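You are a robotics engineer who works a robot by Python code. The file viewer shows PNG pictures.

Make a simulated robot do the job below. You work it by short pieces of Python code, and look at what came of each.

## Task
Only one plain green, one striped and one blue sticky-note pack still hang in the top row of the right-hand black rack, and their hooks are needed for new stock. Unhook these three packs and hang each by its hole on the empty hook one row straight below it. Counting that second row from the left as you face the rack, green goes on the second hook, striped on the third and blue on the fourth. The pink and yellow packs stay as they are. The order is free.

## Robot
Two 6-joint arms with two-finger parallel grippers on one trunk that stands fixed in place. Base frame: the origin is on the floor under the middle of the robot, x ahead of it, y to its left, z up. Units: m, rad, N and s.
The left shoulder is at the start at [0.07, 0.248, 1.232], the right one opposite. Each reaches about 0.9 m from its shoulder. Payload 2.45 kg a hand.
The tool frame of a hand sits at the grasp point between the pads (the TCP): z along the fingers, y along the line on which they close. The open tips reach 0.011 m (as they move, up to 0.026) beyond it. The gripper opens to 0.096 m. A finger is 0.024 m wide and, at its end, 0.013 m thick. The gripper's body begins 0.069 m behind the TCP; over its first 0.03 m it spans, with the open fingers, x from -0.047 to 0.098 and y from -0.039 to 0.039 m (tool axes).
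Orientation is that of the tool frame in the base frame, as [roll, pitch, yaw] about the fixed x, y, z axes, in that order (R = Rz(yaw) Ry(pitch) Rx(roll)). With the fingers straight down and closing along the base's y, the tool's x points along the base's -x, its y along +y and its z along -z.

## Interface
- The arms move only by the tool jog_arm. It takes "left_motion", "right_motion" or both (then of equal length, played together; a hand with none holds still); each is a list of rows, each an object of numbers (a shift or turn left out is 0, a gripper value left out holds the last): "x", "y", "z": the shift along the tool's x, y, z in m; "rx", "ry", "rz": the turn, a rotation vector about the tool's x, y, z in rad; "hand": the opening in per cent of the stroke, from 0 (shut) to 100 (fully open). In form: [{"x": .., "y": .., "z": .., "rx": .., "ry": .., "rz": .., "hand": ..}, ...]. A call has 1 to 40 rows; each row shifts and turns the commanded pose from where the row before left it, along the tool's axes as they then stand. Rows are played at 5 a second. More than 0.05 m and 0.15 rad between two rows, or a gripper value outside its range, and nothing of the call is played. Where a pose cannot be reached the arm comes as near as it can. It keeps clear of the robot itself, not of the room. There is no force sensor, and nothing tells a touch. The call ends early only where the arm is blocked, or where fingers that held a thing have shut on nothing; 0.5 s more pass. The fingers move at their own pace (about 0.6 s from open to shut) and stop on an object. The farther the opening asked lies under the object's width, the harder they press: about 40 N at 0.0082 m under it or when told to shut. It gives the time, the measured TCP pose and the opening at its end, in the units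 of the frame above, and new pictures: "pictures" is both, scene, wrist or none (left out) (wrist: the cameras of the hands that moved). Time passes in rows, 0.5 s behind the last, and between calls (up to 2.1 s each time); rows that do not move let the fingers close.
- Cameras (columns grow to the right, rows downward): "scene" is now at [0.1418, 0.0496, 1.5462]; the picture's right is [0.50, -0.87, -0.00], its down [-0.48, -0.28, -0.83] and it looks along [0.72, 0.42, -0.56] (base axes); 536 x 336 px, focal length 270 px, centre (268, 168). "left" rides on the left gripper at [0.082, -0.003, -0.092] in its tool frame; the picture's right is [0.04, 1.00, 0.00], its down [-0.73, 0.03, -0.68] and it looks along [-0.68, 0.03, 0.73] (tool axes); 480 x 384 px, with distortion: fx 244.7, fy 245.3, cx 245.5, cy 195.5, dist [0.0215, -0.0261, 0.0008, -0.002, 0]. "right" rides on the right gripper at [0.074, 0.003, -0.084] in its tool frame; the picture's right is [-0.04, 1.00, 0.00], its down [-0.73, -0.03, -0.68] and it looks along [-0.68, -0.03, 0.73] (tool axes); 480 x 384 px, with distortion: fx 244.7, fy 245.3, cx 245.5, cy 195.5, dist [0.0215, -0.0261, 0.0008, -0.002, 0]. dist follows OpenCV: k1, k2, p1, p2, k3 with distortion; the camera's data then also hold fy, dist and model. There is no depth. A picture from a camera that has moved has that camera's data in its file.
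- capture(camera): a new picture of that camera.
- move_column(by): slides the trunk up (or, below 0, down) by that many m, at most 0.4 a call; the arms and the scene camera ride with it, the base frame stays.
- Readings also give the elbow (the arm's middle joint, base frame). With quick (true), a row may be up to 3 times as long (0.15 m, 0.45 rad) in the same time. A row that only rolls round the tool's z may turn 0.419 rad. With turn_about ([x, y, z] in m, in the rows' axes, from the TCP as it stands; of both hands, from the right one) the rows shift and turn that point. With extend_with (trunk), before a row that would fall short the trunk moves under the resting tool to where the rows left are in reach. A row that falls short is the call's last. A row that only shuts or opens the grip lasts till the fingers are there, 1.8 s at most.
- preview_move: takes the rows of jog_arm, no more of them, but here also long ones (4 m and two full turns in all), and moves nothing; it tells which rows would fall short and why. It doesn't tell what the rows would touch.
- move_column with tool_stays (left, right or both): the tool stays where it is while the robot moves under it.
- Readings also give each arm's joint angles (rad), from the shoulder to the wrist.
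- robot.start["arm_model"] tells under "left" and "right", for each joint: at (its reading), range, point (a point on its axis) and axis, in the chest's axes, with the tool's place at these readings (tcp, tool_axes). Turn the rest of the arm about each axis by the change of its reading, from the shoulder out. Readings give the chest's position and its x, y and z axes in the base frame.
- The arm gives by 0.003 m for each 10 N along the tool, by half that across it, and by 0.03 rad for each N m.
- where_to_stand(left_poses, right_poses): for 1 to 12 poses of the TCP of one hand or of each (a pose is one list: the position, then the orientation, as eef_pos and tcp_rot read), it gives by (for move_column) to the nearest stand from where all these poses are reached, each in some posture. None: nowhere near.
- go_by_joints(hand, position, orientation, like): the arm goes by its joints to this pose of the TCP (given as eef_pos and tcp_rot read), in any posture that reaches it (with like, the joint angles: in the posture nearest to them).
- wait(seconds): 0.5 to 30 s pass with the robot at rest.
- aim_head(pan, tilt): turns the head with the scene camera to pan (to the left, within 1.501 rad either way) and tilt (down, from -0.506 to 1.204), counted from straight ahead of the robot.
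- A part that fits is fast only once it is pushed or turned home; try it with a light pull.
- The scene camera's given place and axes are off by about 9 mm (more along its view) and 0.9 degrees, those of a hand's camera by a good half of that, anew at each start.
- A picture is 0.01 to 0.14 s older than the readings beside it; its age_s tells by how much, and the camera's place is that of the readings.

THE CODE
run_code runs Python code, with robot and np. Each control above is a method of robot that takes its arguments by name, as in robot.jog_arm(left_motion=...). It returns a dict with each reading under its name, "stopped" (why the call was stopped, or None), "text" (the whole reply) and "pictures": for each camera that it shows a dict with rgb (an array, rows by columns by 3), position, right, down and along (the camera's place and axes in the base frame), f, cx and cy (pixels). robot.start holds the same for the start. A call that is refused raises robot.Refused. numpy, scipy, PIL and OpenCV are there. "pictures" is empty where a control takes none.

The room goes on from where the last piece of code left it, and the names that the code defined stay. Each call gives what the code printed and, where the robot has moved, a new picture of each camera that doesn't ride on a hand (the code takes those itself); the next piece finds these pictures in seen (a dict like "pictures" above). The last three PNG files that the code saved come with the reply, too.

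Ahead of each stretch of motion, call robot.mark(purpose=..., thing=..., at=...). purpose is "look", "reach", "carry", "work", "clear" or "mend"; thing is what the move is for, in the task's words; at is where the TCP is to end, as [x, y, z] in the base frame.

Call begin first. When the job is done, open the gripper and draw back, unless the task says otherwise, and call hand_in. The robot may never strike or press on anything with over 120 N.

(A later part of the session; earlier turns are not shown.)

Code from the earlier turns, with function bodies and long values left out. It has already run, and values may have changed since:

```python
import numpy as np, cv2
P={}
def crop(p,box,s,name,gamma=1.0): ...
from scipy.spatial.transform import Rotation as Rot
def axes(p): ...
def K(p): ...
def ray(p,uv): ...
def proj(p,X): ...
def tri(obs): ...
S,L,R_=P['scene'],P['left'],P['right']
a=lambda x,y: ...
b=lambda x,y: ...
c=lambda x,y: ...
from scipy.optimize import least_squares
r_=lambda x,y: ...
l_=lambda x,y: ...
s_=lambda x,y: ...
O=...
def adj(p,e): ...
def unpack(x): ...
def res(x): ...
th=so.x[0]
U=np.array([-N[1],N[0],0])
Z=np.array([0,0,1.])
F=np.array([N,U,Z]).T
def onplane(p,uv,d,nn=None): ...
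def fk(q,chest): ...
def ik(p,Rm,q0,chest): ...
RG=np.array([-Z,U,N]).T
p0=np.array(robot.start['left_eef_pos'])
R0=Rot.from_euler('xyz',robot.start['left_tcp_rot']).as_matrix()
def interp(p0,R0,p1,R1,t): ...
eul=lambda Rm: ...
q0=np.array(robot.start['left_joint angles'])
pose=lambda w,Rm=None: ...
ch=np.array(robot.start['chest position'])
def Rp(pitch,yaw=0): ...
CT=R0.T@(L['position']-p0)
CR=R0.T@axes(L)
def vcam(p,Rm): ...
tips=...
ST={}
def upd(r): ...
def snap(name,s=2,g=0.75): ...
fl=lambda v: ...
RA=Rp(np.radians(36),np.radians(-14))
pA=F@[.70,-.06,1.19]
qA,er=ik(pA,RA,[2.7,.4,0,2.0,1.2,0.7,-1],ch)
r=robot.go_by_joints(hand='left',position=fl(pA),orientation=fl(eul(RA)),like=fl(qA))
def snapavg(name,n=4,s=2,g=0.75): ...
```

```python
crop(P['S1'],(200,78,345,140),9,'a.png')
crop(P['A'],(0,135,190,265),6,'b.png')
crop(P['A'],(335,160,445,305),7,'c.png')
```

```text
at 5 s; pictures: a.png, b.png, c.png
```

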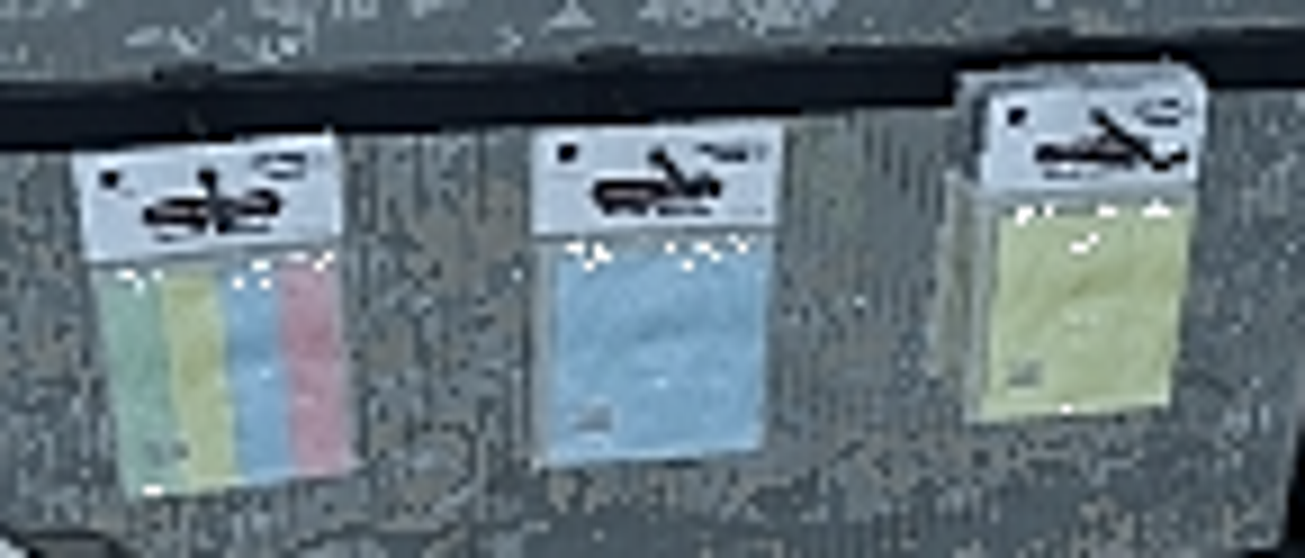

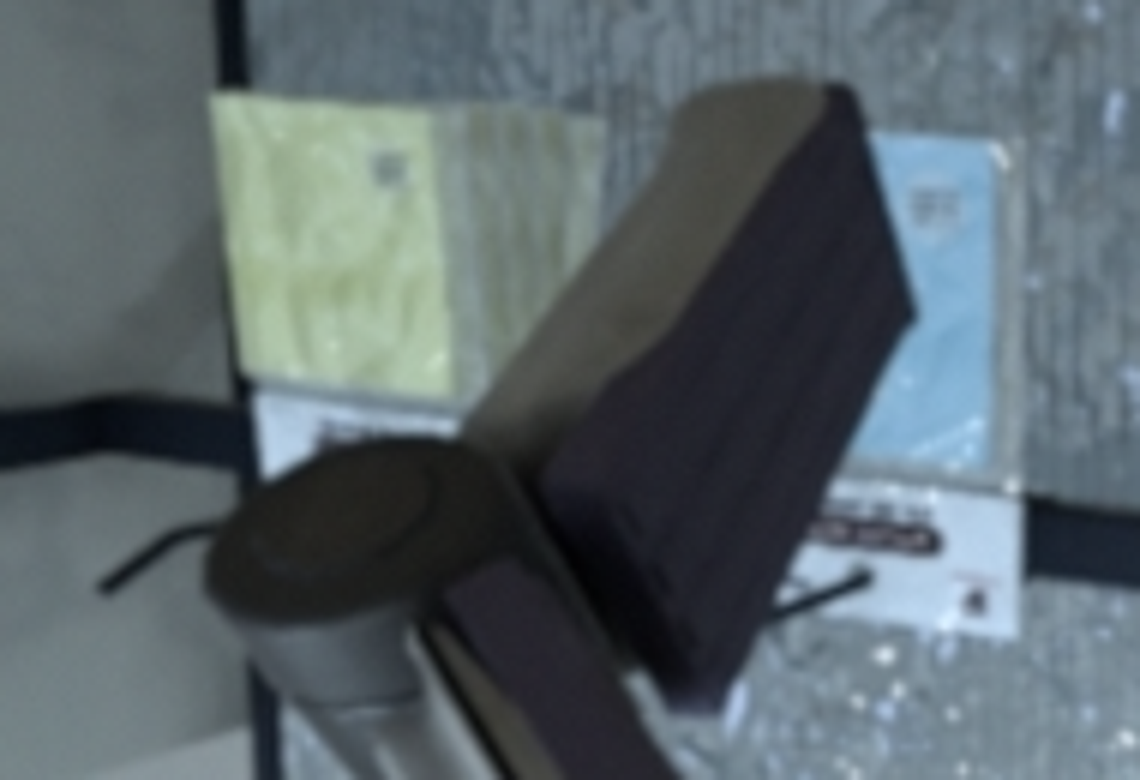

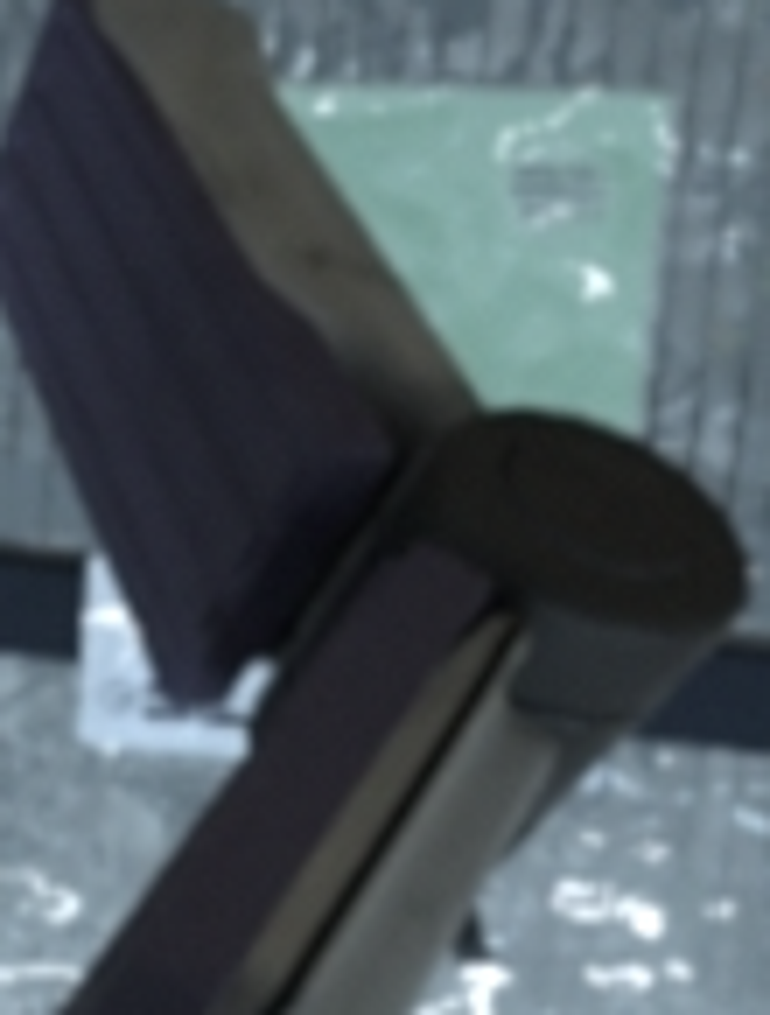

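```python
P['L']=L;P['S']=S;P['R']=R_;L['tp']=p0;L['tR']=R0
OBS=[] # (img,key,uv,sigma)
for k in O:
    for cn,uv in O[k]: OBS.append((cn,('h',)+k,uv,0.8 if k[2]=='t' else 1.5))
def add(img,box,s,d,sg=0.4):
    for k,v in d.items(): OBS.append((img,k,(box[0]+v[0]/s,box[1]+v[1]/s),v[2] if len(v)>2 else sg))
add('A',(195,150),8,{('h',1,3,'t'):(251,968),('h',1,3,'b'):(296,853),('p',3,'hole'):(386,744),('p',3,'TL'):(630,835),('p',3,'TR'):(146,781),('p',3,'ML'):(634,630),('p',3,'MR'):(143,592),('p',3,'logo'):(557,781),('p',3,'BL'):(638,105,.8),('p',3,'BR'):(157,98,.8),('p',3,'bar'):(530,212,.7)})
add('A',(70,30),6,{('h',2,4,'t'):(70,168),('h',2,4,'b'):(142,155),('h',2,4,'r'):(428,310,1),('h',2,3,'t'):(957,98),('h',2,3,'b'):(984,86),('h',2,3,'r'):(1098,282,1)})
add('A',(370,15),10,{('h',2,2,'t'):(760,170),('h',2,2,'b'):(672,152),('h',2,2,'r'):(298,548,1)})
add('A',(0,135),6,{('h',1,5,'t'):(103,587),('h',1,5,'b'):(172,537),('p',4,'hole'):(866,577),('p',4,'TL'):(1019,637),('p',4,'ML'):(1024,495),('p',4,'logo'):(975,603),('p',4,'bar'):(934,208,.7),('p',4,'BL'):(1005,137,1),('p',5,'bar'):(389,168),('p',5,'BR'):(210,92,.8)})
add('A',(335,160),7,{('p',2,'BL'):(678,92,.8),('p',2,'bar'):(558,193,.7),('p',2,'TR'):(79,742),('h',1,2,'t'):(472,946,.8)})
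add('S1',(200,78),9,{('p',3,'hole'):(208,180),('p',3,'logo'):(109,179),('p',3,'TL'):(73,153),('p',3,'TR'):(334,134),('p',3,'bar'):(167,451),('p',4,'hole'):(658,157),('p',4,'logo'):(568,153),('p',4,'TL'):(529,131),('p',4,'TR'):(783,118),('p',4,'bar'):(593,418),('p',5,'hole'):(1100,118),('p',5,'logo'):(1017,116),('p',5,'bar'):(1025,374),('h',1,5,'t'):(1185,155),('h',1,5,'b'):(1158,165)},0.6)
add('S',(130,70),8,{('p',2,'hole'):(231,240),('p',2,'logo'):(135,241),('p',2,'TR'):(352,201),('p',2,'bar'):(222,492)},0.6)
add('L',(220,130),4,{('p',4,'logo'):(740,738),('p',4,'TL'):(793,757),('p',4,'BR'):(445,508,.8),('p',5,'bar'):(268,628),('p',5,'BR'):(166,633,.8),('h',2,4,'b'):(346,281),('h',2,5,'b'):(88,430),('p',3,'MR'):(963,592)},0.5)
PAR={'th':(th,.1),'d0':(.943,.1),'Lb':(.085,.05),'zb':(0,.01),'Lt':(.1,.05),'zt':(.015,.03),'w':(.04,.01),'ht':(.012,.01),'hm':(.022,.02),'hb':(.11,.03),'tf':(.005,.004),'logo_u':(.028,.01),'logo_z':(.003,.01),'bar_u':(.022,.01),'bar_z':(-.09,.03),'wb':(.04,.01)}
for rw,z in zip((1,2,3,4),(1.275,1.04,.73,.43)): PAR['z%d'%rw]=(z,.1);PAR['dd%d'%rw]=(0,.002)
for cn,sg in (('S',[.005,.005,.008,.009,.009,.009]),('L',[.003,.003,.005,.006,.006,.006]),('R',[.003,.003,.005,.006,.006,.006])):
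    for i in range(6): PAR['e%s%d'%(cn,i)]=(0,sg[i])
PAR['fL']=(0,.003)
def hookpt(v,rw,cl,kind):
    l,z={'r':(0,0),'b':(v['Lb'],v['zb']),'t':(v['Lt'],v['zt'])}[kind]
    return np.array([v['d0']+v['dd%d'%rw]-l,v['u%d%d'%(rw,cl)],v['z%d'%rw]+z])
def packloc(v,f):
    return np.array({'hole':(0,0,0),'TL':(0,v['w'],v['ht']),'TR':(0,-v['w'],v['ht']),'ML':(0,v['w'],-v['hm']),'MR':(0,-v['w'],-v['hm']),'BL':(-v['tf'],v['wb'],-v['hb']),'BR':(-v['tf'],-v['wb'],-v['hb']),'logo':(0,v['logo_u'],v['logo_z']),'bar':(-v['tf'],v['bar_u'],v['bar_z'])}[f])
def Fv(v): return Rot.from_rotvec(Z*v['th']).as_matrix()
def point(v,k):
    if k[0]=='h': w=hookpt(v,*k[1:])
    elif k[0]=='f': return np.array([v['f%s%d'%(k[1],i)] for i in range(3)])
    else:
        cl=k[1];rw=1 if k[0]=='p' else 2;t=k[0]+str(cl);l=v[t+'l']
        w=hookpt(v,rw,cl,'r')+[-l,0,v['zb']*l/v['Lb']]+Rot.from_rotvec([v[t+'rn'],v[t+'ru'],v[t+'rz']]).apply(packloc(v,k[2]))
    return Fv(v)@w
def cam(v,img):
    cn='S' if img[0]=='S' else 'R' if img=='R' else 'L'
    e=np.array([v['e%s%d'%(cn,i)]+v.get('n%s_%d'%(img,i),0) for i in range(6)])
    q=adj(P[img],e)
    if cn=='L': q['f']=q['f']*(1+v['fL']);q['fy']=q['fy']*(1+v['fL'])
    return q
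V={}
def solve(show=True):
    global V,SD
    for img,k,uv,sg in OBS:
        if k[0]=='h': PAR.setdefault('u%d%d'%k[1:3],(.47-.19*k[2],.3))
        elif k[0] in 'pq':
            t=k[0]+str(k[1]);PAR.setdefault('u1%d'%k[1],(.47-.19*k[1],.3))
            for n_,pr in (('l',(.03,.05)),('rn',(0,.01)),('ru',(0,.02)),('rz',(0,.05))): PAR.setdefault(t+n_,pr)
        for i in range(6): PAR.setdefault('n%s_%d'%(img,i),(0,.0003 if i<3 else .0012))
    names=list(PAR);m=np.array([PAR[n][0] for n in names]);s=np.array([PAR[n][1] for n in names])
    imgs=sorted({o[0] for o in OBS});by={i:[o for o in OBS if o[0]==i] for i in imgs};keys={o[1] for o in OBS}
    def f(x):
        v=dict(zip(names,m+x*s));X={k:point(v,k) for k in keys};r=[]
        for i in imgs:
            r.append(((proj(cam(v,i),np.array([X[o[1]] for o in by[i]]))-np.array([o[2] for o in by[i]]))/np.array([[o[3]] for o in by[i]])).ravel())
        return np.concatenate(r+[x])
    x0=np.array([(V.get(n,PAR[n][0])-PAR[n][0])/PAR[n][1] for n in names])
    so=least_squares(f,x0,loss='soft_l1',f_scale=2,x_scale='jac',max_nfev=30);V=dict(zip(names,m+so.x*s))
    SD=dict(zip(names,np.sqrt(np.diag(np.linalg.inv(so.jac.T@so.jac)))*s))
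    print('rms',np.sqrt(np.mean(so.fun[:-len(names)]**2)))
    if show: print(' '.join('%s=%.4f(%.1f)'%(n,V[n],SD[n]*1e3) for n in names if n[0]!='n' and n[:2] not in('u3','u4')))
    for o in OBS:
        d=proj(cam(V,o[0]),point(V,o[1]))[0]-o[2]
        if np.abs(d).max()>2.2*o[3]: print('  out',o[0],o[1],d.round(1))
solve()
```

```text
rms 1.1263917116259723
th=0.7975(3.7) d0=0.9258(3.3) Lb=0.0842(1.6) zb=-0.0004(1.0) Lt=0.1001(1.6) zt=0.0088(0.9) w=0.0411(0.3) ht=0.0105(0.5) hm=0.0232(0.5) hb=0.1058(0.8) tf=0.0069(1.5) logo_u=0.0295(0.4) logo_z=0.0026(0.5) bar_u=0.0219(0.6) bar_z=-0.0894(0.7) wb=0.0383(0.6) z1=1.2772(1.8) dd1=-0.0015(1.7) z2=1.0510(1.9) dd2=0.0005(1.5) z3=0.7469(4.4) dd3=0.0015(1.8) z4=0.4602(7.1) dd4=-0.0005(1.9) eS0=-0.0005(3.8) eS1=0.0057(3.8) eS2=0.0003(3.3) eS3=-0.0028(4.8) eS4=-0.0075(4.8) eS5=-0.0299(2.9) eL0=0.0001(2.4) eL1=0.0001(1.6) eL2=0.0048(1.5) eL3=0.0049(3.5) eL4=-0.0119(3.5) eL5=-0.0239(1.8) eR0=0.0007(2.8) eR1=0.0022(2.8) eR2=-0.0130(5.6) eR3=-0.0046(3.8) eR4=0.0120(6.0) eR5=-0.0039(4.4) fL=-0.0011(2.8) u21=0.2352(4.6) u22=0.0454(3.7) u23=-0.1404(3.2) u24=-0.3230(3.4) u25=-0.5027(3.8) u13=-0.1311(3.2) p3l=0.0360(2.0) p3rn=-0.0244(4.9) p3ru=0.0126(17.0) p3rz=-0.0386(18.3) u15=-0.4385(3.7) u14=-0.2774(3.3) p4l=0.0427(2.0) p4rn=-0.0087(6.2) p4ru=0.0005(15.0) p4rz=-0.0564(22.3) p5l=0.0378(2.5) p5rn=-0.0024(8.4) p5ru=0.0083(18.1) p5rz=-0.0108(21.7) u12=0.0386(3.4) p2l=0.0278(2.6) p2rn=-0.0100(8.5) p2ru=-0.0122(19.7) p2rz=-0.1269(42.8)
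  out S ('h', 3, 2, 't') [-0.5  2.6]
  out L ('h', 3, 5, 't') [2.1 2.4]
  out R ('h', 3, 5, 't') [1.2 2.1]
  out A ('h', 1, 3, 't') [-0.1 -2.8]
  out A ('h', 1, 3, 'b') [-0.7 -1.5]
  out A ('h', 2, 2, 'b') [0.4 1.1]
  out A ('h', 2, 2, 'r') [ 4.3 -0.3]
  out A ('p', 5, 'bar') [0.2 1. ]
  out A ('h', 1, 2, 't') [1.7 2.9]
at 5 s; pictures: none, as the robot has not moved
```

```python
def hookpt(v,rw,cl,kind):
    h='%d%d'%(rw,cl);dl=v.get('dl'+h,0)
    l,z={'r':(0,0),'b':(v['Lb']+dl,0),'t':(v['Lt']+dl,v['zt'])}[kind] if isinstance(kind,str) else (kind,0)
    return np.array([v['d0']+v['dd%d'%rw],v['u'+h],v['z%d'%rw]])+Rot.from_rotvec([0,v['pit']+v.get('hp'+h,0),v.get('hy'+h,0)]).apply([-l,0,z])
def point(v,k):
    if k[0]=='h': w=hookpt(v,*k[1:])
    elif k[0]=='f': return np.array([v['f%s%d'%(k[1],i)] for i in range(3)])
    else:
        cl=k[1];rw=1 if k[0]=='p' else 2;t=k[0]+str(cl)
        w=hookpt(v,rw,cl,v[t+'l'])+Rot.from_rotvec([v[t+'rn'],v[t+'ru'],v[t+'rz']]).apply(packloc(v,k[2]))
    return Fv(v)@w
PAR.pop('zb');PAR['pit']=(0,.1)
for o in OBS:
    k=o[1];h='%d%d'%k[1:3] if k[0]=='h' else '1%d'%k[1]
    PAR['hp'+h]=(0,.05);PAR['hy'+h]=(0,.05);PAR['dl'+h]=(0,.001)
solve()
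```

```text
rms 0.6000033424446604
th=0.7733(5.2) d0=0.9507(4.7) Lb=0.0900(2.3) Lt=0.1064(2.5) zt=0.0096(0.4) w=0.0424(0.4) ht=0.0111(0.5) hm=0.0237(0.5) hb=0.1086(0.9) tf=0.0059(1.5) logo_u=0.0303(0.4) logo_z=0.0031(0.5) bar_u=0.0224(0.6) bar_z=-0.0913(0.8) wb=0.0393(0.6) z1=1.2756(2.3) dd1=0.0002(1.7) z2=1.0462(2.4) dd2=-0.0010(1.6) z3=0.7346(5.5) dd3=0.0005(1.7) z4=0.4392(8.5) dd4=0.0003(1.9) eS0=-0.0024(3.9) eS1=0.0070(3.9) eS2=-0.0079(3.6) eS3=0.0019(4.9) eS4=-0.0104(4.8) eS5=-0.0149(3.7) eL0=-0.0002(2.4) eL1=0.0013(1.7) eL2=0.0045(1.5) eL3=0.0043(3.6) eL4=-0.0007(3.3) eL5=-0.0066(3.2) eR0=0.0012(2.9) eR1=0.0018(2.8) eR2=-0.0156(6.1) eR3=-0.0000(3.9) eR4=0.0111(6.0) eR5=0.0042(4.6) fL=0.0006(2.8) u21=0.2758(8.1) u22=0.0778(6.4) u23=-0.1160(5.2) u24=-0.2993(5.2) u25=-0.4807(5.7) u13=-0.1054(5.3) p3l=0.0497(3.2) p3rn=-0.0085(5.2) p3ru=0.0146(17.4) p3rz=-0.0129(19.1) u15=-0.4229(4.8) u14=-0.2589(5.2) p4l=0.0528(2.9) p4rn=0.0049(6.6) p4ru=0.0005(15.0) p4rz=-0.0189(22.7) p5l=0.0417(3.1) p5rn=-0.0002(8.4) p5ru=0.0081(18.3) p5rz=0.0203(22.6) u12=0.0636(4.9) p2l=0.0497(3.9) p2rn=-0.0028(7.7) p2ru=-0.0157(19.7) p2rz=-0.0374(39.1) pit=0.0472(21.6) hp21=-0.0306(29.4) hy21=0.0305(35.8) dl21=0.0000(1.0) hp22=-0.0680(19.0) hy22=-0.0124(13.8) dl22=0.0004(1.0) hp23=-0.0519(18.6) hy23=0.0242(13.8) dl23=0.0006(1.0) hp24=-0.0420(19.4) hy24=0.0401(21.7) dl24=-0.0003(0.9) hp25=-0.0158(22.9) hy25=0.0121(24.0) dl25=-0.0002(1.0) hp32=0.0411(30.9) hy32=0.0282(25.9) dl32=-0.0000(1.0) hp33=0.0228(29.7) hy33=0.0136(27.5) dl33=-0.0001(1.0) hp34=0.0175(27.0) hy34=0.0026(25.3) dl34=-0.0004(1.0) hp35=-0.0645(31.4) hy35=0.0086(28.4) dl35=0.0004(1.0) hp43=0.0418(35.0) hy43=0.0290(29.8) dl43=-0.0003(1.0) hp44=0.0034(33.9) hy44=0.0123(31.2) dl44=-0.0001(1.0) hp45=0.0595(42.8) hy45=-0.0020(34.6) dl45=-0.0002(1.0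) hp13=0.0683(25.9) hy13=0.0824(20.4) dl13=0.0015(1.2) hp15=-0.0611(21.1) hy15=0.0085(26.7) dl15=0.0002(0.9) hp14=-0.0014(24.1) hy14=-0.0000(50.0) dl14=-0.0000(1.0) hp12=0.1253(33.0) hy12=-0.0597(25.2) dl12=-0.0015(1.3)
  out A ('h', 1, 2, 't') [-0.3  2.9]
at 5 s; pictures: none, as the robot has not moved
```

```python
CMD={'p':pA.copy(),'R':RA.copy()}
def rows_for(poses,start=None):
    p,Rm=(CMD['p'],CMD['R']) if start is None else start;rows=[]
    for w in poses:
        d=Rm.T@(w[0]-p);rv=Rot.from_matrix(Rm.T@w[1]).as_rotvec()
        row=dict(zip(('x','y','z','rx','ry','rz'),fl(np.r_[d,rv])))
        if len(w)>2 and w[2] is not None: row['hand']=float(w[2])
        rows.append(row);p,Rm=w[0],w[1]
    return rows
def line(p1,R1,step=.035,rstep=.11,start=None,hand=None):
    p,Rm=(CMD['p'],CMD['R']) if start is None else start[:2]
    n=max(1,int(np.ceil(max(np.linalg.norm(p1-p)/step,Rot.from_matrix(Rm.T@R1).magnitude()/rstep))))
    return [interp(p,Rm,p1,R1,(i+1)/n)+(hand,) for i in range(n)]
def play(poses,**kw):
    r=robot.jog_arm(left_motion=rows_for(poses),**kw);upd(r)
    CMD['p'],CMD['R']=poses[-1][0].copy(),poses[-1][1].copy()
    print('  meas-cmd mm',(ST['p']-CMD['p'])@F*1e3,'rot',Rot.from_matrix(ST['R']@CMD['R'].T).as_rotvec()@F)
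    if r['stopped']: print(r['text'])
    return r
pB=F@[.745,.015,1.198];RB=Rp(np.radians(18),np.radians(-6))
print(proj(vcam(pB,RB),tips[:3]),proj(vcam(pB,RB),point(V,('p',2,'hole'))))
ps=line(pB,RB);print(robot.preview_move(left_motion=rows_for(ps+line(F@[.80,.064,1.208],RG,start=ps[-1])))['text'])
play(ps);snapavg('B');
```

```text
[[300.8402 235.1097]
 [128.9546 221.3527]
 [ -4.728  210.4168]] [[300.4632 206.2714]]
every row is in reach
t 9.4 stopped None tcp [0.7436 0.0142 1.1994] rot(N,U,Z) [ 0.0161  0.3235 -0.1019] gap 0.0959 q [ 2.902  0.984  0.     2.318  0.468  1.26  -1.056] chest [0.0038 0.0012 1.2319]
  meas-cmd mm [-1.3999 -0.7962  1.4   ] rot [0.0005 0.0096 0.002 ]
at 11 s; pictures: scene, B.png
```

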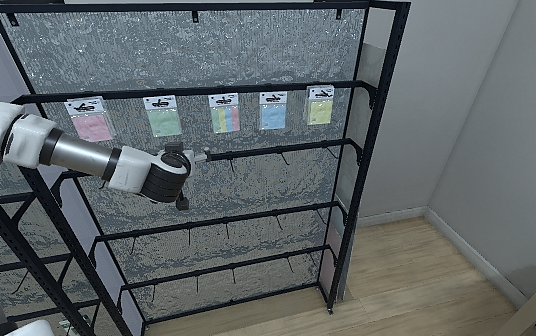

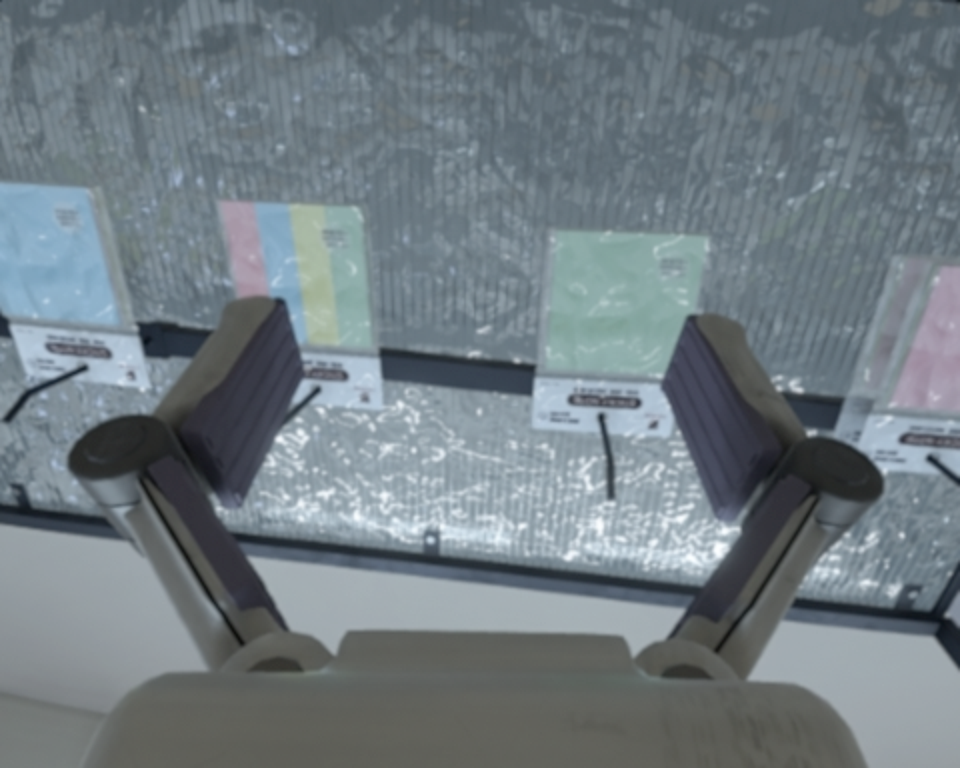

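```python
P['S2']=seen['scene']
crop(P['B'],(255,105,365,260),7,'a.png')
crop(P['B'],(0,80,200,220),6,'b.png')
crop(P['B'],(290,195,320,255),16,'c.png')
```

```text
at 11 s; pictures: a.png, b.png, c.png
```

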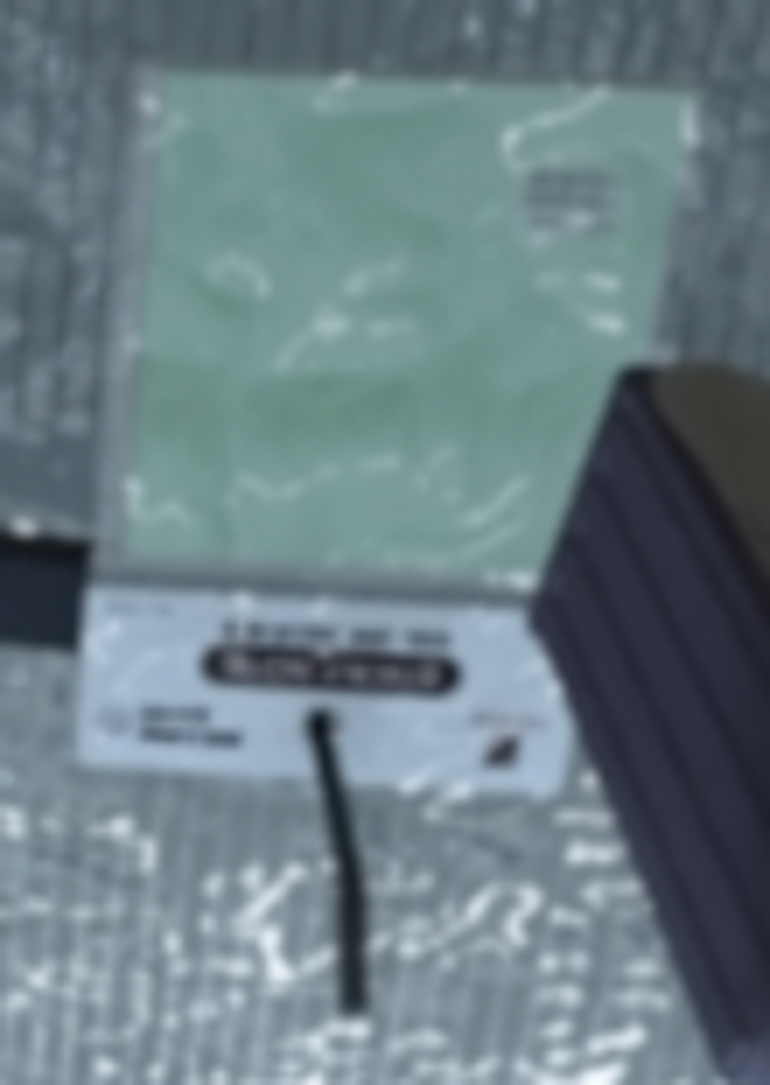

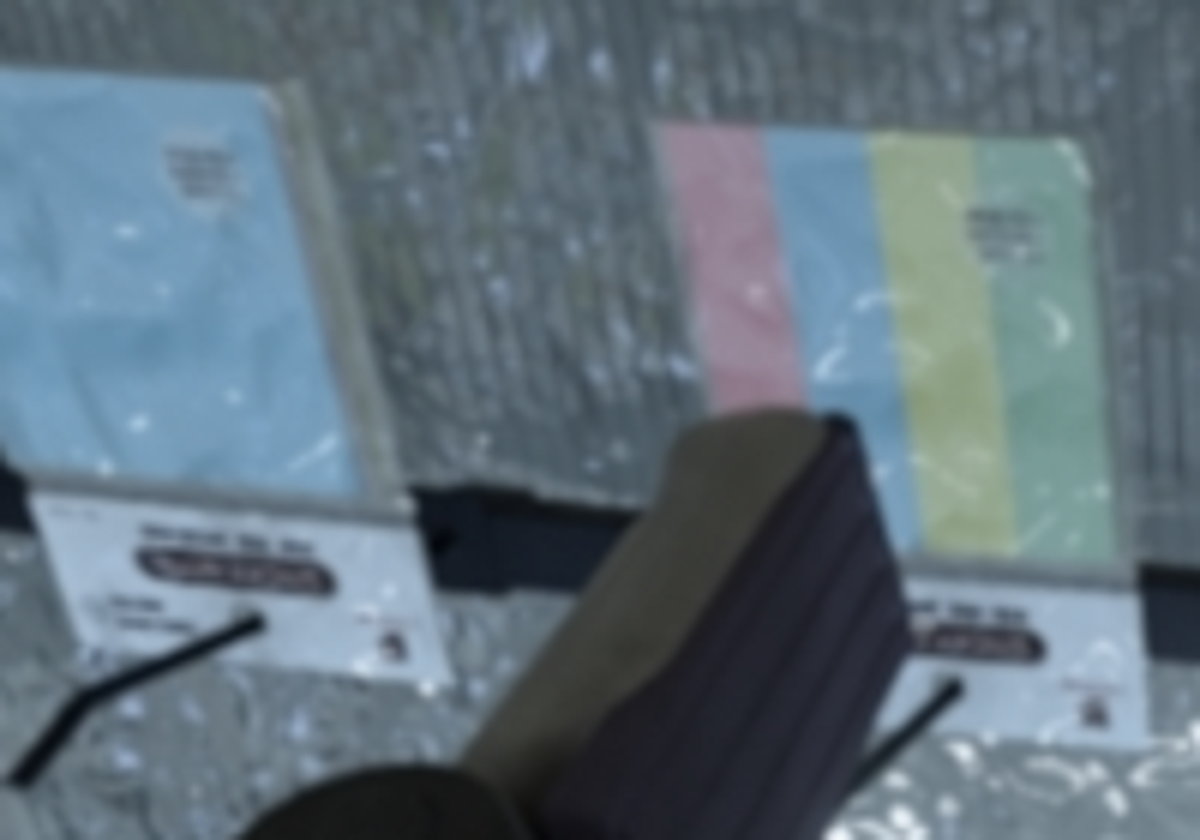

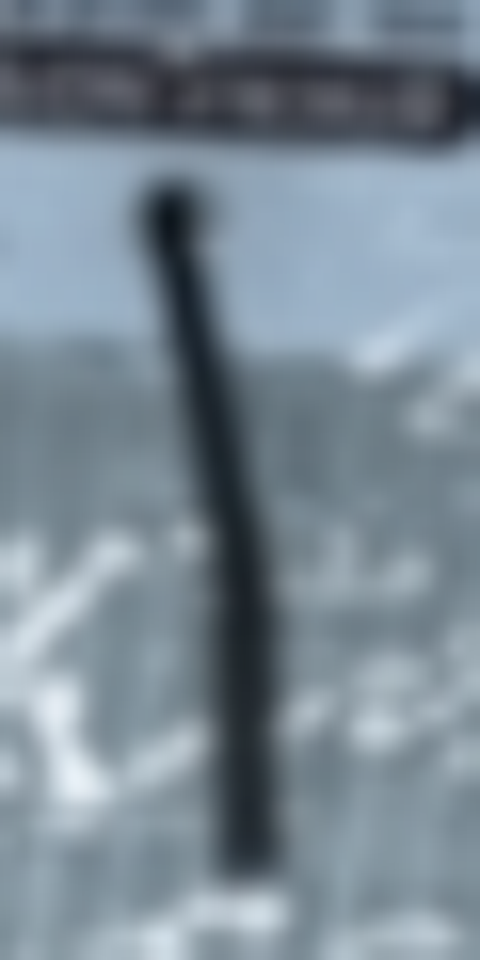

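```python
add('B',(255,105),7,{('h',1,2,'t'):(354,1008),('h',1,2,'b'):(351,890,.8),('p',2,'hole'):(319,727),('p',2,'TR'):(76,763),('p',2,'TL'):(562,797),('p',2,'MR'):(88,584),('p',2,'logo'):(502,751),('p',2,'bar'):(570,201,.7),('p',2,'BL'):(702,92,.8),('p',2,'BR'):(148,70,.8)})
add('B',(0,80),6,{('h',1,4,'t'):(18,780),('h',1,4,'b'):(82,701),('p',4,'hole'):(254,622),('p',4,'TL'):(452,686),('p',4,'MR'):(29,492),('p',4,'ML'):(416,526),('p',4,'logo'):(394,647),('p',4,'bar'):(201,173,.7),('p',4,'BL'):(272,85,.8),
('p',3,'hole'):(954,688),('p',3,'TL'):(1147,750),('p',3,'ML'):(1140,591),('p',3,'logo'):(1094,713),('p',3,'bar'):(1005,235,.7),('p',3,'BL'):(1086,141,.8),('p',3,'BR'):(651,121,.8)})
for n_ in list(PAR):
    if n_[:2]=='dl':PAR[n_]=(0,.01)
    if n_[:2] in('hp','hy'):PAR[n_]=(0,.02)
solve()
```

```text
rms 0.6405313374982771
th=0.7885(5.4) d0=0.9424(4.7) Lb=0.0877(3.3) Lt=0.1039(3.4) zt=0.0091(0.4) w=0.0417(0.3) ht=0.0104(0.3) hm=0.0241(0.4) hb=0.1067(0.6) tf=0.0060(1.1) logo_u=0.0302(0.3) logo_z=0.0027(0.3) bar_u=0.0225(0.4) bar_z=-0.0907(0.6) wb=0.0389(0.4) z1=1.2806(1.8) dd1=0.0006(1.9) z2=1.0505(2.1) dd2=-0.0005(1.8) z3=0.7420(5.0) dd3=0.0002(1.8) z4=0.4481(8.2) dd4=-0.0003(1.9) eS0=-0.0017(3.9) eS1=0.0064(3.8) eS2=-0.0045(3.0) eS3=0.0029(4.8) eS4=-0.0100(4.7) eS5=-0.0231(3.4) eL0=-0.0009(2.4) eL1=0.0013(1.5) eL2=0.0041(1.2) eL3=-0.0006(3.6) eL4=-0.0002(2.8) eL5=-0.0163(2.8) eR0=0.0017(3.0) eR1=0.0026(2.9) eR2=-0.0132(5.8) eR3=-0.0052(4.1) eR4=0.0130(6.0) eR5=0.0021(4.5) fL=0.0017(2.8) u21=0.2536(7.2) u22=0.0578(6.3) u23=-0.1315(5.2) u24=-0.3142(5.3) u25=-0.4955(5.4) u13=-0.1222(5.1) p3l=0.0484(3.8) p3rn=-0.0197(4.8) p3ru=-0.0047(12.5) p3rz=-0.0073(14.8) u15=-0.4324(5.1) u14=-0.2712(4.9) p4l=0.0539(3.6) p4rn=0.0031(5.0) p4ru=0.0002(11.5) p4rz=-0.0344(10.8) p5l=0.0461(3.9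) p5rn=-0.0009(8.3) p5ru=0.0054(17.5) p5rz=0.0130(20.8) u12=0.0509(5.3) p2l=0.0425(4.3) p2rn=-0.0239(5.1) p2ru=0.0061(13.7) p2rz=-0.0425(15.1) pit=0.0127(13.2) hp21=-0.0038(19.0) hy21=0.0061(19.0) dl21=-0.0001(5.4) hp22=-0.0114(14.4) hy22=-0.0043(13.4) dl22=0.0068(4.0) hp23=-0.0062(12.5) hy23=0.0028(11.5) dl23=0.0039(3.4) hp24=0.0041(12.1) hy24=0.0132(16.2) dl24=0.0024(3.2) hp25=-0.0024(16.2) hy25=0.0036(16.5) dl25=-0.0004(3.7) hp32=0.0090(20.0) hy32=0.0012(16.9) dl32=-0.0051(3.9) hp33=0.0025(19.6) hy33=0.0009(17.3) dl33=-0.0043(3.8) hp34=-0.0015(18.6) hy34=-0.0030(16.8) dl34=-0.0049(3.8) hp35=-0.0076(18.8) hy35=-0.0012(17.3) dl35=0.0057(4.0) hp43=0.0016(19.5) hy43=0.0010(17.8) dl43=-0.0104(4.4) hp44=0.0011(19.6) hy44=0.0017(18.0) dl44=-0.0031(4.5) hp45=0.0029(19.9) hy45=-0.0026(18.7) dl45=-0.0099(5.5) hp13=0.0184(13.1) hy13=0.0063(12.0) dl13=0.0102(3.9) hp15=-0.0353(12.6) hy15=-0.0028(17.3) dl15=0.0056(3.6) hp14=-0.0137(11.6) hy14=-0.0208(19.3) dl14=0.0042(3.6) hp12=0.0687(20.7) hy12=-0.0206(9.6) dl12=-0.0008(4.1)
  out A ('h', 1, 2, 't') [-0.7  2. ]
at 11 s; pictures: none, as the robot has not moved
```

```python
crop(P['B'],(80,140,170,265),8,'a.png',.6)
crop(P['B'],(315,140,405,265),8,'b.png',.6)
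crop(P['B'],(60,300,420,384),3,'c.png',.8)
```

```text
at 11 s; pictures: a.png, b.png, c.png
```

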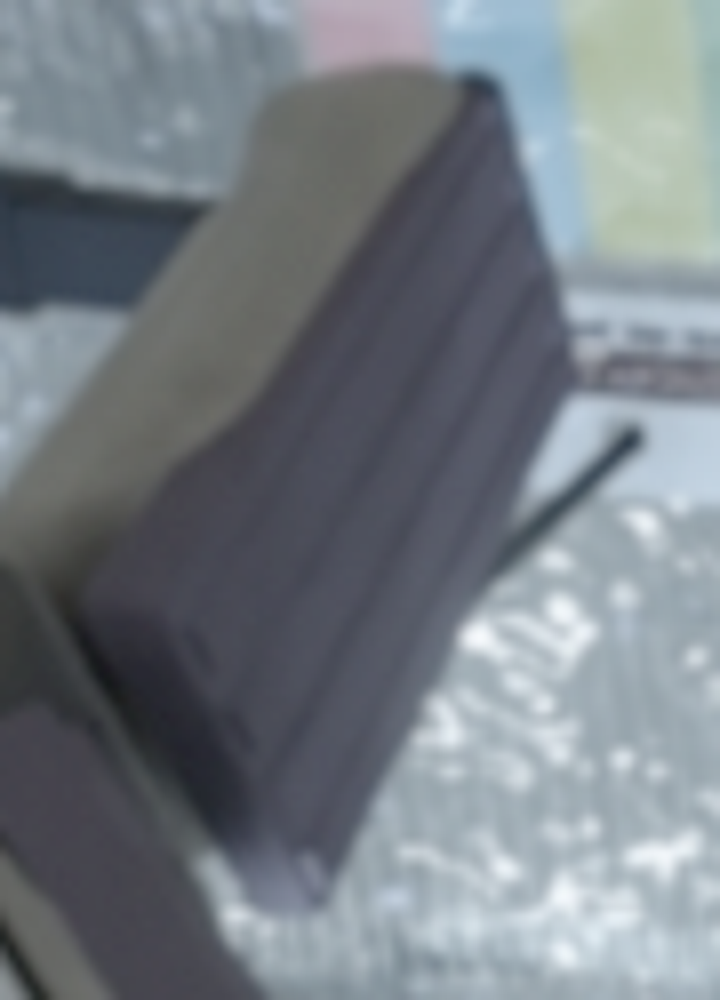

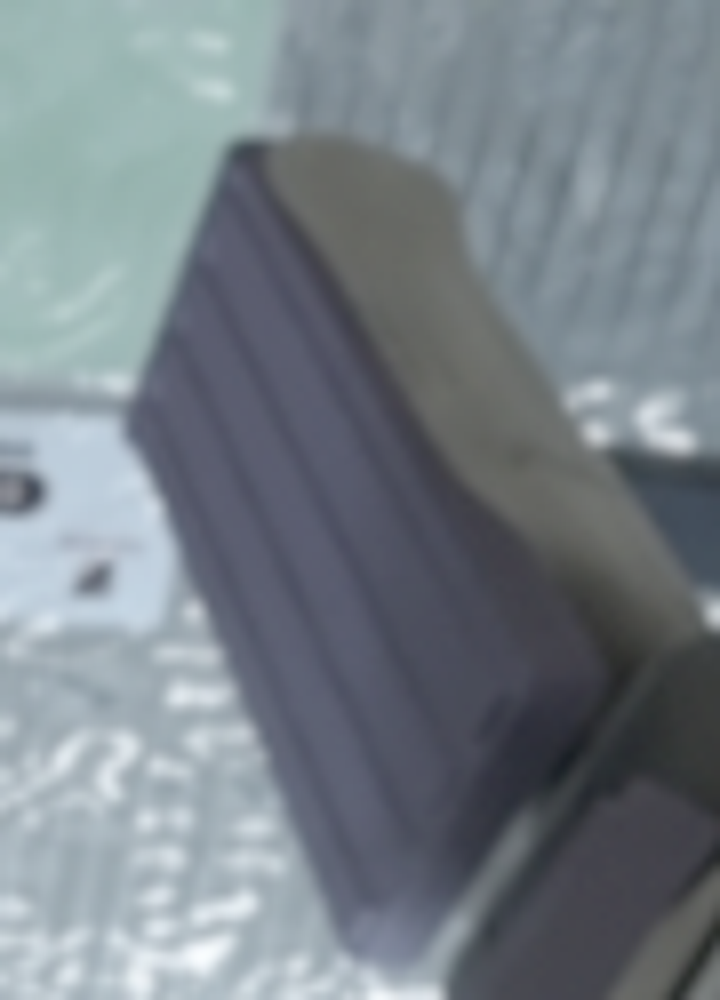

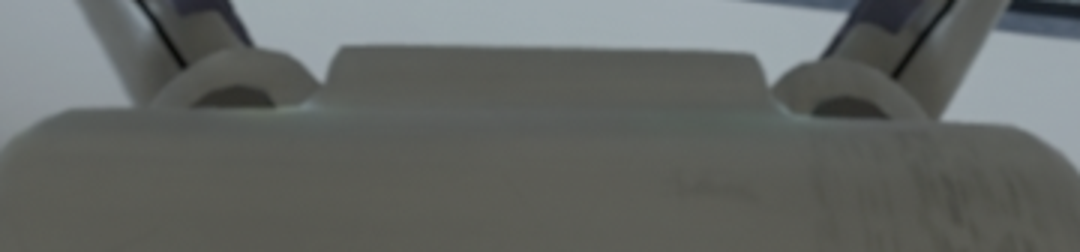

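```python
for k in 'LAB':
    p=P[k];print(k,p['tR'].T@(p['position']-p['tp']),Rot.from_matrix(CR.T@p['tR'].T@axes(p)).as_rotvec())
for i in range(3):
    r=robot.capture(camera='left');print([k for k in r if k!='text'],r['pictures']['left']['position'],r['pictures']['left']['along'])
print(r['text'])
```

```text
L [ 0.0797 -0.0025 -0.0924] [-0. -0. -0.]
A [ 0.082  -0.0026 -0.0915] [ 0.0006  0.001  -0.0012]
B [ 0.084  -0.0028 -0.0912] [-0.0069 -0.0013 -0.0053]
['stopped', 'taken', 'pictures'] [0.4378 0.4547 1.1488] [0.6986 0.582  0.4162]
['stopped', 'taken', 'pictures'] [0.4378 0.4547 1.1488] [0.6986 0.582  0.4162]
['stopped', 'taken', 'pictures'] [0.4378 0.4547 1.1488] [0.6986 0.582  0.4162]
taken
at 11 s; pictures: none, as the robot has not moved
```

```python
for k,(pc,Rc) in {'A':(pA,RA),'B':(pB,RB)}.items():
    p=P[k];print(k,Rc.T@(p['position']-pc),Rot.from_matrix(CR.T@Rc.T@axes(p)).as_rotvec())
for k in ('S','S1','S2'): print(P[k]['position'],P[k]['along'],P[k]['right'])
print(robot.start['pictures']['scene']['position'],robot.start['pictures']['scene']['along'])
```

```text
A [ 0.0818 -0.0028 -0.0922] [ 0.0031  0.0025 -0.0031]
B [ 0.0822 -0.004  -0.0937] [ 0.0027  0.001  -0.0047]
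[0.1418 0.0496 1.5462] [ 0.7204  0.4155 -0.5554] [ 0.4986 -0.8668 -0.0018]
[0.1411 0.0509 1.5463] [ 0.7206  0.415  -0.5554] [ 0.4986 -0.8669 -0.0009]
[0.1409 0.0517 1.5463] [ 0.7207  0.4147 -0.5555] [ 0.4986 -0.8668 -0.0003]
[0.1418 0.0496 1.5462] [ 0.7204  0.4155 -0.5554]
at 11 s; pictures: none, as the robot has not moved
```

```python
r=robot.wait(seconds=0.5);upd(r);print((ST['p']-pB)@F,Rot.from_matrix(ST['R']@RB.T).as_rotvec()@F)
p=robot.capture(camera='left')['pictures']['left'];print(p['position'],ST['R'].T@(p['position']-ST['p']),Rot.from_matrix(CR.T@ST['R'].T@axes(p)).as_rotvec())
```

```text
t 11.6 stopped None tcp [0.7437 0.0148 1.199 ] rot(N,U,Z) [ 0.0126  0.3167 -0.1039] gap 0.0959 q [ 2.902  0.993  0.     2.32   0.456  1.267 -1.056] chest [0.0038 0.0013 1.2318]
[-0.0013 -0.0002  0.001 ] [-0.0036  0.003   0.0005]
[0.4378 0.4546 1.1489] [ 0.0829 -0.0034 -0.092 ] [-0.     -0.0011 -0.0015]
at 12 s; pictures: scene
```

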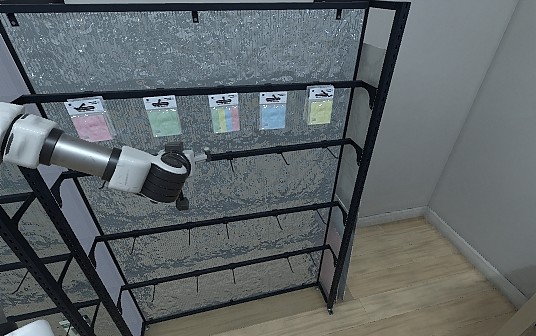

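```python
from scipy.ndimage import map_coordinates
CT=np.array([.082,-.003,-.092]);CR=CR@Rot.from_rotvec([0.0002,0,-.0009]).as_matrix()
P['T']=vcam(np.zeros(3),np.eye(3))
def gray(p): return p['rgb'].astype(float).mean(2)
def samp(g,uv): uv=np.asarray(uv);return map_coordinates(g,[uv[...,1]-.5,uv[...,0]-.5],order=1,mode='nearest')
def darkmid(g,c,d,half):
    t=np.arange(-half,half+.01,.1);pr=samp(g,c+t[:,None]*d)
    m=len(t)//2;w=int(len(t)*.2);i=m-w+np.argmin(pr[m-w:m+w]);out=[]
    for sgn in(-1,1):
        bg=np.median(pr[:20] if sgn<0 else pr[-20:]);thr=(bg+pr[i])/2;j=i
        if bg<pr[i]*1.6+10:return None
        while 0<j<len(t)-1 and pr[j]<thr:j+=sgn
        out.append(t[j])
    return c+d*np.mean(out),out[1]-out[0]
LINES=[]
def addrail(img,rw,us):
    cm=cam(V,img);g=gray(P[img]);out=[]
    for u in us:
        X=Fv(V)@[V['d0']+.006,u,V['z%d'%rw]+.003];c0,c1=proj(cm,[X,X+U*.01]);d=(c1-c0)/np.linalg.norm(c1-c0);d=np.array([-d[1],d[0]])
        if not(15<c0[0]<g.shape[1]-15 and 15<c0[1]<g.shape[0]-15):continue
        wpx=.026*cm['f']/((X-cm['position'])@cm['along']);m=darkmid(g,c0,d,wpx*.6+4)
        if m is not None and .55*wpx<m[1]<1.25*wpx: out.append(m[0])
    out=np.array(out)
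    if len(out)<4:return
    xy=cv2.undistortPoints(out.reshape(-1,1,2),K(cm),np.array(cm.get('dist',np.zeros(5))))[:,0]*cm['f'];ok=np.ones(len(xy),bool)
    for it in range(6):
        co=np.polyfit(xy[ok,0],xy[ok,1],1);rs=xy[:,1]-np.polyval(co,xy[:,0]);ok=np.abs(rs)<max(.35,1.8*np.std(rs[ok]))
    print(img,rw,len(out),ok.sum(),np.std(rs[ok]).round(2),out[ok][[0,-1]].round().tolist());LINES.append((img,rw,out[ok]))
us=np.arange(-.56,.38,.015)
for img,rw in [('A',1),('A',2),('B',1),('L',2),('L',3),('L',4),('S2',1),('S2',2),('S2',3),('S2',4),('R',3),('R',4)]: addrail(img,rw,us)
fa=lambda x,y:(80+x/8,140+y/8);fb=lambda x,y:(315+x/8,140+y/8);fc=lambda x,y:(60+x/3,300+y/3)
SYM=[(fa(492,72),fb(228,143),(.011,.002),(.048,.0005),(.011,.002)),(fa(582,375),fb(124,425),(-.011,.002),(.048,.0005),(.011,.002)),(fa(322,912),fb(348,965),(-.012,.002),(.048,.001),(-.035,.02)),(fa(200,648),fb(492,718),(.007,.01),(.048,.0005),(-.03,.02)),(fa(188,384),fb(522,457),(.012,.002),(.055,.01),(-.01,.02)),(fc(342,45),fc(755,54),(.02,.03),(.02,.02),(-.069,.01))]
for i,s_y in enumerate(SYM):
    for j in range(3):PAR['nsy%d_%d'%(i,j)]=s_y[2+j]
for rw in(1,2,3,4):PAR['rz%d'%rw]=(0,.01)
PAR['rn']=(.006,.01)
for n_ in list(PAR):
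    if n_[:2]=='hp':PAR[n_]=(0,.06)
    if n_[:2]=='hy':PAR[n_]=(0,.04)
EXTRA=[]
def ex_lines(v,cs):
    r=[];Fm=Fv(v)
    for img,rw,uv in LINES:
        cm=cs[img];xy=cv2.undistortPoints(uv.reshape(-1,1,2),K(cm),np.array(cm.get('dist',np.zeros(5))))[:,0]
        d=np.c_[xy,np.ones(len(xy))]@axes(cm).T;nn=np.cross(Fm@[v['d0']+v['dd%d'%rw]+v['rn'],0,v['z%d'%rw]+v['rz%d'%rw]]-cm['position'],Fm[:,1]);nn/=np.linalg.norm(nn)
        r.append(d@nn*cm['f']/.6)
    for i,s_y in enumerate(SYM):
        x,y,z=[v['nsy%d_%d'%(i,j)] for j in range(3)]
        r.append((proj(cs['T'],[[x,-y,z],[x,y,z]])-np.array(s_y[:2])).ravel()/.6)
    return np.concatenate(r)
EXTRA.append(ex_lines)
def solve(show=True):
    global V,SD,COV,NAMES
    imgs=sorted({o[0] for o in OBS});allimg=sorted(set(imgs)|{l[0] for l in LINES})
    for img,k,uv,sg in OBS:
        if k[0] in 'hpq':
            h='%d%d'%k[1:3] if k[0]=='h' else '%d%d'%(1+(k[0]=='q'),k[1])
            for n_,pr in(('u',(.47-.19*int(h[1]),.3)),('hp',(0,.06)),('hy',(0,.04)),('dl',(0,.01))):PAR.setdefault(n_+h,pr)
        if k[0] in 'pq':
            for n_,pr in (('l',(.03,.05)),('rn',(0,.01)),('ru',(0,.02)),('rz',(0,.05))): PAR.setdefault(k[0]+str(k[1])+n_,pr)
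    for img in allimg:
        for i in range(6): PAR.setdefault('n%s_%d'%(img,i),(0,.0003 if i<3 else .0012))
    names=list(PAR);m=np.array([PAR[n][0] for n in names]);s=np.array([PAR[n][1] for n in names])
    by={i:[o for o in OBS if o[0]==i] for i in imgs};keys={o[1] for o in OBS}
    def f(x):
        v=dict(zip(names,m+x*s));X={k:point(v,k) for k in keys};r=[];cs={i:cam(v,i) for i in allimg+['T']}
        for i in imgs:
            r.append(((proj(cs[i],np.array([X[o[1]] for o in by[i]]))-np.array([o[2] for o in by[i]]))/np.array([[o[3]] for o in by[i]])).ravel())
        return np.concatenate(r+[g(v,cs) for g in EXTRA]+[x])
    x0=np.array([(V.get(n,PAR[n][0])-PAR[n][0])/PAR[n][1] for n in names])
    so=least_squares(f,x0,loss='soft_l1',f_scale=2,x_scale='jac',max_nfev=15,ftol=1e-5);V=dict(zip(names,m+so.x*s))
    COV=np.linalg.inv(so.jac.T@so.jac)*np.outer(s,s);NAMES=names;SD=dict(zip(names,np.sqrt(np.diag(COV))))
    print('rms',np.sqrt(np.mean(so.fun[:-len(names)]**2)),'cost',so.cost)
    if show: print(' '.join('%s=%.4f(%.1f)'%(n,V[n],SD[n]*1e3) for n in names if n[0]!='n' and n[:2] not in('u3','u4','eR') and not(n[:2] in('hp','hy','dl') and n[2] in '34')))
    for o in OBS:
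        d=proj(cam(V,o[0]),point(V,o[1]))[0]-o[2]
        if np.abs(d).max()>2.2*o[3]: print('  out',o[0],o[1],d.round(1))
solve()
print([[round(V['nsy%d_%d'%(i,j)],4) for j in range(3)] for i in range(6)]);print(ex_lines(V,{i:cam(V,i) for i in ['A','B','L','S2','R','T']})[-24:].round(1))
```

```text
A 1 15 15 0.1 [[34.0, 207.0], [463.0, 262.0]]
A 2 44 34 0.13 [[29.0, 90.0], [462.0, 71.0]]
B 1 12 9 0.21 [[84.0, 170.0], [415.0, 206.0]]
L 2 26 22 0.11 [[249.0, 266.0], [459.0, 162.0]]
L 3 45 43 0.14 [[255.0, 184.0], [461.0, 46.0]]
L 4 48 46 0.13 [[248.0, 145.0], [412.0, 15.0]]
S2 1 51 37 0.14 [[348.0, 84.0], [47.0, 98.0]]
S2 2 34 30 0.12 [[337.0, 143.0], [69.0, 175.0]]
S2 3 60 59 0.11 [[327.0, 205.0], [101.0, 239.0]]
S2 4 59 59 0.12 [[319.0, 249.0], [123.0, 288.0]]
R 3 16 15 0.09 [[393.0, 181.0], [463.0, 142.0]]
R 4 28 28 0.11 [[364.0, 140.0], [463.0, 69.0]]
rms 0.9301280832414931 cost 294.39543763701613
th=0.7893(2.5) d0=0.9426(3.0) Lb=0.0878(3.3) Lt=0.1039(3.3) zt=0.0093(0.3) w=0.0417(0.2) ht=0.0103(0.3) hm=0.0242(0.4) hb=0.1066(0.5) tf=0.0058(1.1) logo_u=0.0302(0.3) logo_z=0.0025(0.4) bar_u=0.0225(0.4) bar_z=-0.0907(0.5) wb=0.0388(0.4) z1=1.2806(1.5) dd1=-0.0002(1.6) z2=1.0507(1.6) dd2=0.0022(1.7) z3=0.7428(4.3) dd3=0.0007(1.5) z4=0.4470(6.9) dd4=-0.0011(1.8) eS0=-0.0036(2.9) eS1=0.0071(3.3) eS2=-0.0051(2.7) eS3=0.0035(4.1) eS4=-0.0074(3.3) eS5=-0.0274(2.5) eL0=0.0012(0.3) eL1=0.0014(1.0) eL2=0.0049(1.0) eL3=-0.0000(2.7) eL4=-0.0017(2.2) eL5=-0.0124(1.2) fL=0.0021(2.6) u21=0.2551(4.7) u22=0.0585(2.9) u23=-0.1312(2.5) u24=-0.3144(2.9) u25=-0.4943(3.5) u13=-0.1222(2.2) p3l=0.0478(2.5) p3rn=-0.0163(4.2) p3ru=-0.0047(12.5) p3rz=-0.0090(13.9) u15=-0.4323(2.9) u14=-0.2715(2.6) p4l=0.0535(2.5) p4rn=0.0048(4.9) p4ru=-0.0011(11.5) p4rz=-0.0354(9.3) p5l=0.0460(3.1) p5rn=0.0009(8.6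) p5ru=0.0052(17.5) p5rz=0.0075(20.5) u12=0.0505(2.3) p2l=0.0412(2.5) p2rn=-0.0213(4.5) p2ru=0.0038(13.7) p2rz=-0.0442(14.3) pit=0.0112(21.8) hp21=-0.0253(44.4) hy21=0.0152(32.9) dl21=0.0008(7.0) hp22=-0.0085(24.8) hy22=-0.0110(16.5) dl22=0.0066(4.5) hp23=-0.0123(22.3) hy23=-0.0002(13.2) dl23=0.0044(3.5) hp24=-0.0095(21.5) hy24=0.0121(20.4) dl24=0.0038(3.2) hp25=0.0097(27.0) hy25=-0.0017(22.4) dl25=0.0038(3.6) hp13=0.0188(23.9) hy13=0.0061(14.4) dl13=0.0089(3.7) hp15=-0.0468(21.2) hy15=0.0010(26.6) dl15=0.0052(3.2) hp14=-0.0204(22.6) hy14=-0.0284(30.0) dl14=0.0038(3.2) hp12=0.0868(27.3) hy12=-0.0275(10.0) dl12=-0.0035(3.3) rz1=0.0042(1.0) rz2=0.0015(1.2) rz3=0.0021(3.1) rz4=-0.0010(4.3) rn=0.0075(2.2)
  out A ('p', 5, 'BR') [-0.3  2. ]
  out A ('h', 1, 2, 't') [-0.5  2.4]
  out B ('p', 3, 'hole') [-1.   0.2]
[[np.float64(0.0125), np.float64(0.0483), np.float64(0.0107)], [np.float64(-0.0105), np.float64(0.0481), np.float64(0.0103)], [np.float64(-0.0095), np.float64(0.0492), np.float64(-0.0324)], [np.float64(0.0103), np.float64(0.0488), np.float64(-0.0321)], [np.float64(0.0112), np.float64(0.0562), np.float64(-0.0157)], [np.float64(0.0216), np.float64(0.0147), np.float64(-0.0676)]]
[ 1.1 -0.2  0.5  0.4 -0.4 -0.9 -0.4  0.9 -2.3 -1.   0.3  1.2 -2.9 -1.1  0.9  1.2 -3.1 -2.  -0.3  1.9  0.1 -0.4 -5.9  0.4]
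at 12 s; pictures: none, as the robot has not moved
```

```python
rr=ex_lines(V,{i:cam(V,i) for i in ['A','B','L','S2','R','T']});i=0
for img,rw,uv in LINES:
    print(img,rw,(rr[i:i+len(uv)][[0,len(uv)//2,-1]]*.6).round(2));i+=len(uv)
def ff(x):
    cm=adj(P['T'],x[:6]);r=[x[:6]/[.004,.004,.005,.01,.01,.01]]
    for i,s_y in enumerate(SYM):
        X=x[6+3*i:9+3*i];r.append((proj(cm,[X*[1,-1,1],X])-np.array(s_y[:2])).ravel()/.5);r.append([(X[j]-s_y[2+j][0])/s_y[2+j][1] for j in range(3)])
    return np.concatenate(r)
s2=least_squares(ff,np.r_[np.zeros(6),[s_y[2+j][0] for s_y in SYM for j in range(3)]]);print(s2.x[:6],s2.fun[6:].reshape(-1,7).round(1),np.sqrt(np.diag(np.linalg.inv(s2.jac.T@s2.jac)))[:6])
# vanishing direction of rails per picture
for img in ['A','L','S2','R']:
    cm=P[img];ns=[]
    for im,rw,uv in LINES:
        if im==img:
            d=np.array([ray(cm,x)[1] for x in uv]);ns.append(np.linalg.svd(d)[2][-1])
    for j in range(len(ns)-1):
        d=np.cross(ns[j],ns[j+1]);d/=np.linalg.norm(d)*np.sign(d@U);print(img,j,d@F)
```

```text
A 1 [-3.28  0.23  2.88]
A 2 [ 1.07 -0.05 -1.  ]
B 1 [-1.76 -0.    1.69]
L 2 [ 0.84  0.4  -0.64]
L 3 [-0.83 -0.27  0.88]
L 4 [ 0.36  0.08 -0.43]
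S2 1 [-0.96 -0.34  0.76]
S2 2 [ 1.2   0.23 -2.77]
S2 3 [-0.66  0.07  0.85]
S2 4 [ 0.53 -0.26 -0.96]
R 3 [-0.87 -0.36  0.05]
R 4 [0.65 0.25 0.05]
[ 0.0007  0.0023  0.007   0.0002  0.0004 -0.0068] [[ 0.9  0.7  0.9 -0.6 -0.   0.2 -0.1]
 [-0.3 -0.2 -0.2  0.1 -0.5 -0.2 -0.2]
 [ 0.2  0.2  0.1 -0.2  0.6  0.6  0.2]
 [ 0.1  0.3  0.1 -0.3  0.2  0.  -0.1]
 [-0.8 -0.7 -0.9  0.7  0.5 -0.2 -0.5]
 [ 0.   0.3  0.  -0.3 -0.  -0.2  0.2]] [0.0005 0.0016 0.0015 0.0095 0.004  0.0013]
A 0 [-0.0588  0.9981  0.0178]
L 0 [ 0.022   0.9993 -0.0307]
L 1 [-0.0513  0.9954  0.0804]
S2 0 [-0.0805  0.9952  0.0556]
S2 1 [ 0.0719  0.9968 -0.0353]
S2 2 [-0.0616  0.9937  0.0935]
R 0 [-0.0851  0.9929  0.0828]
at 12 s; pictures: none, as the robot has not moved
```

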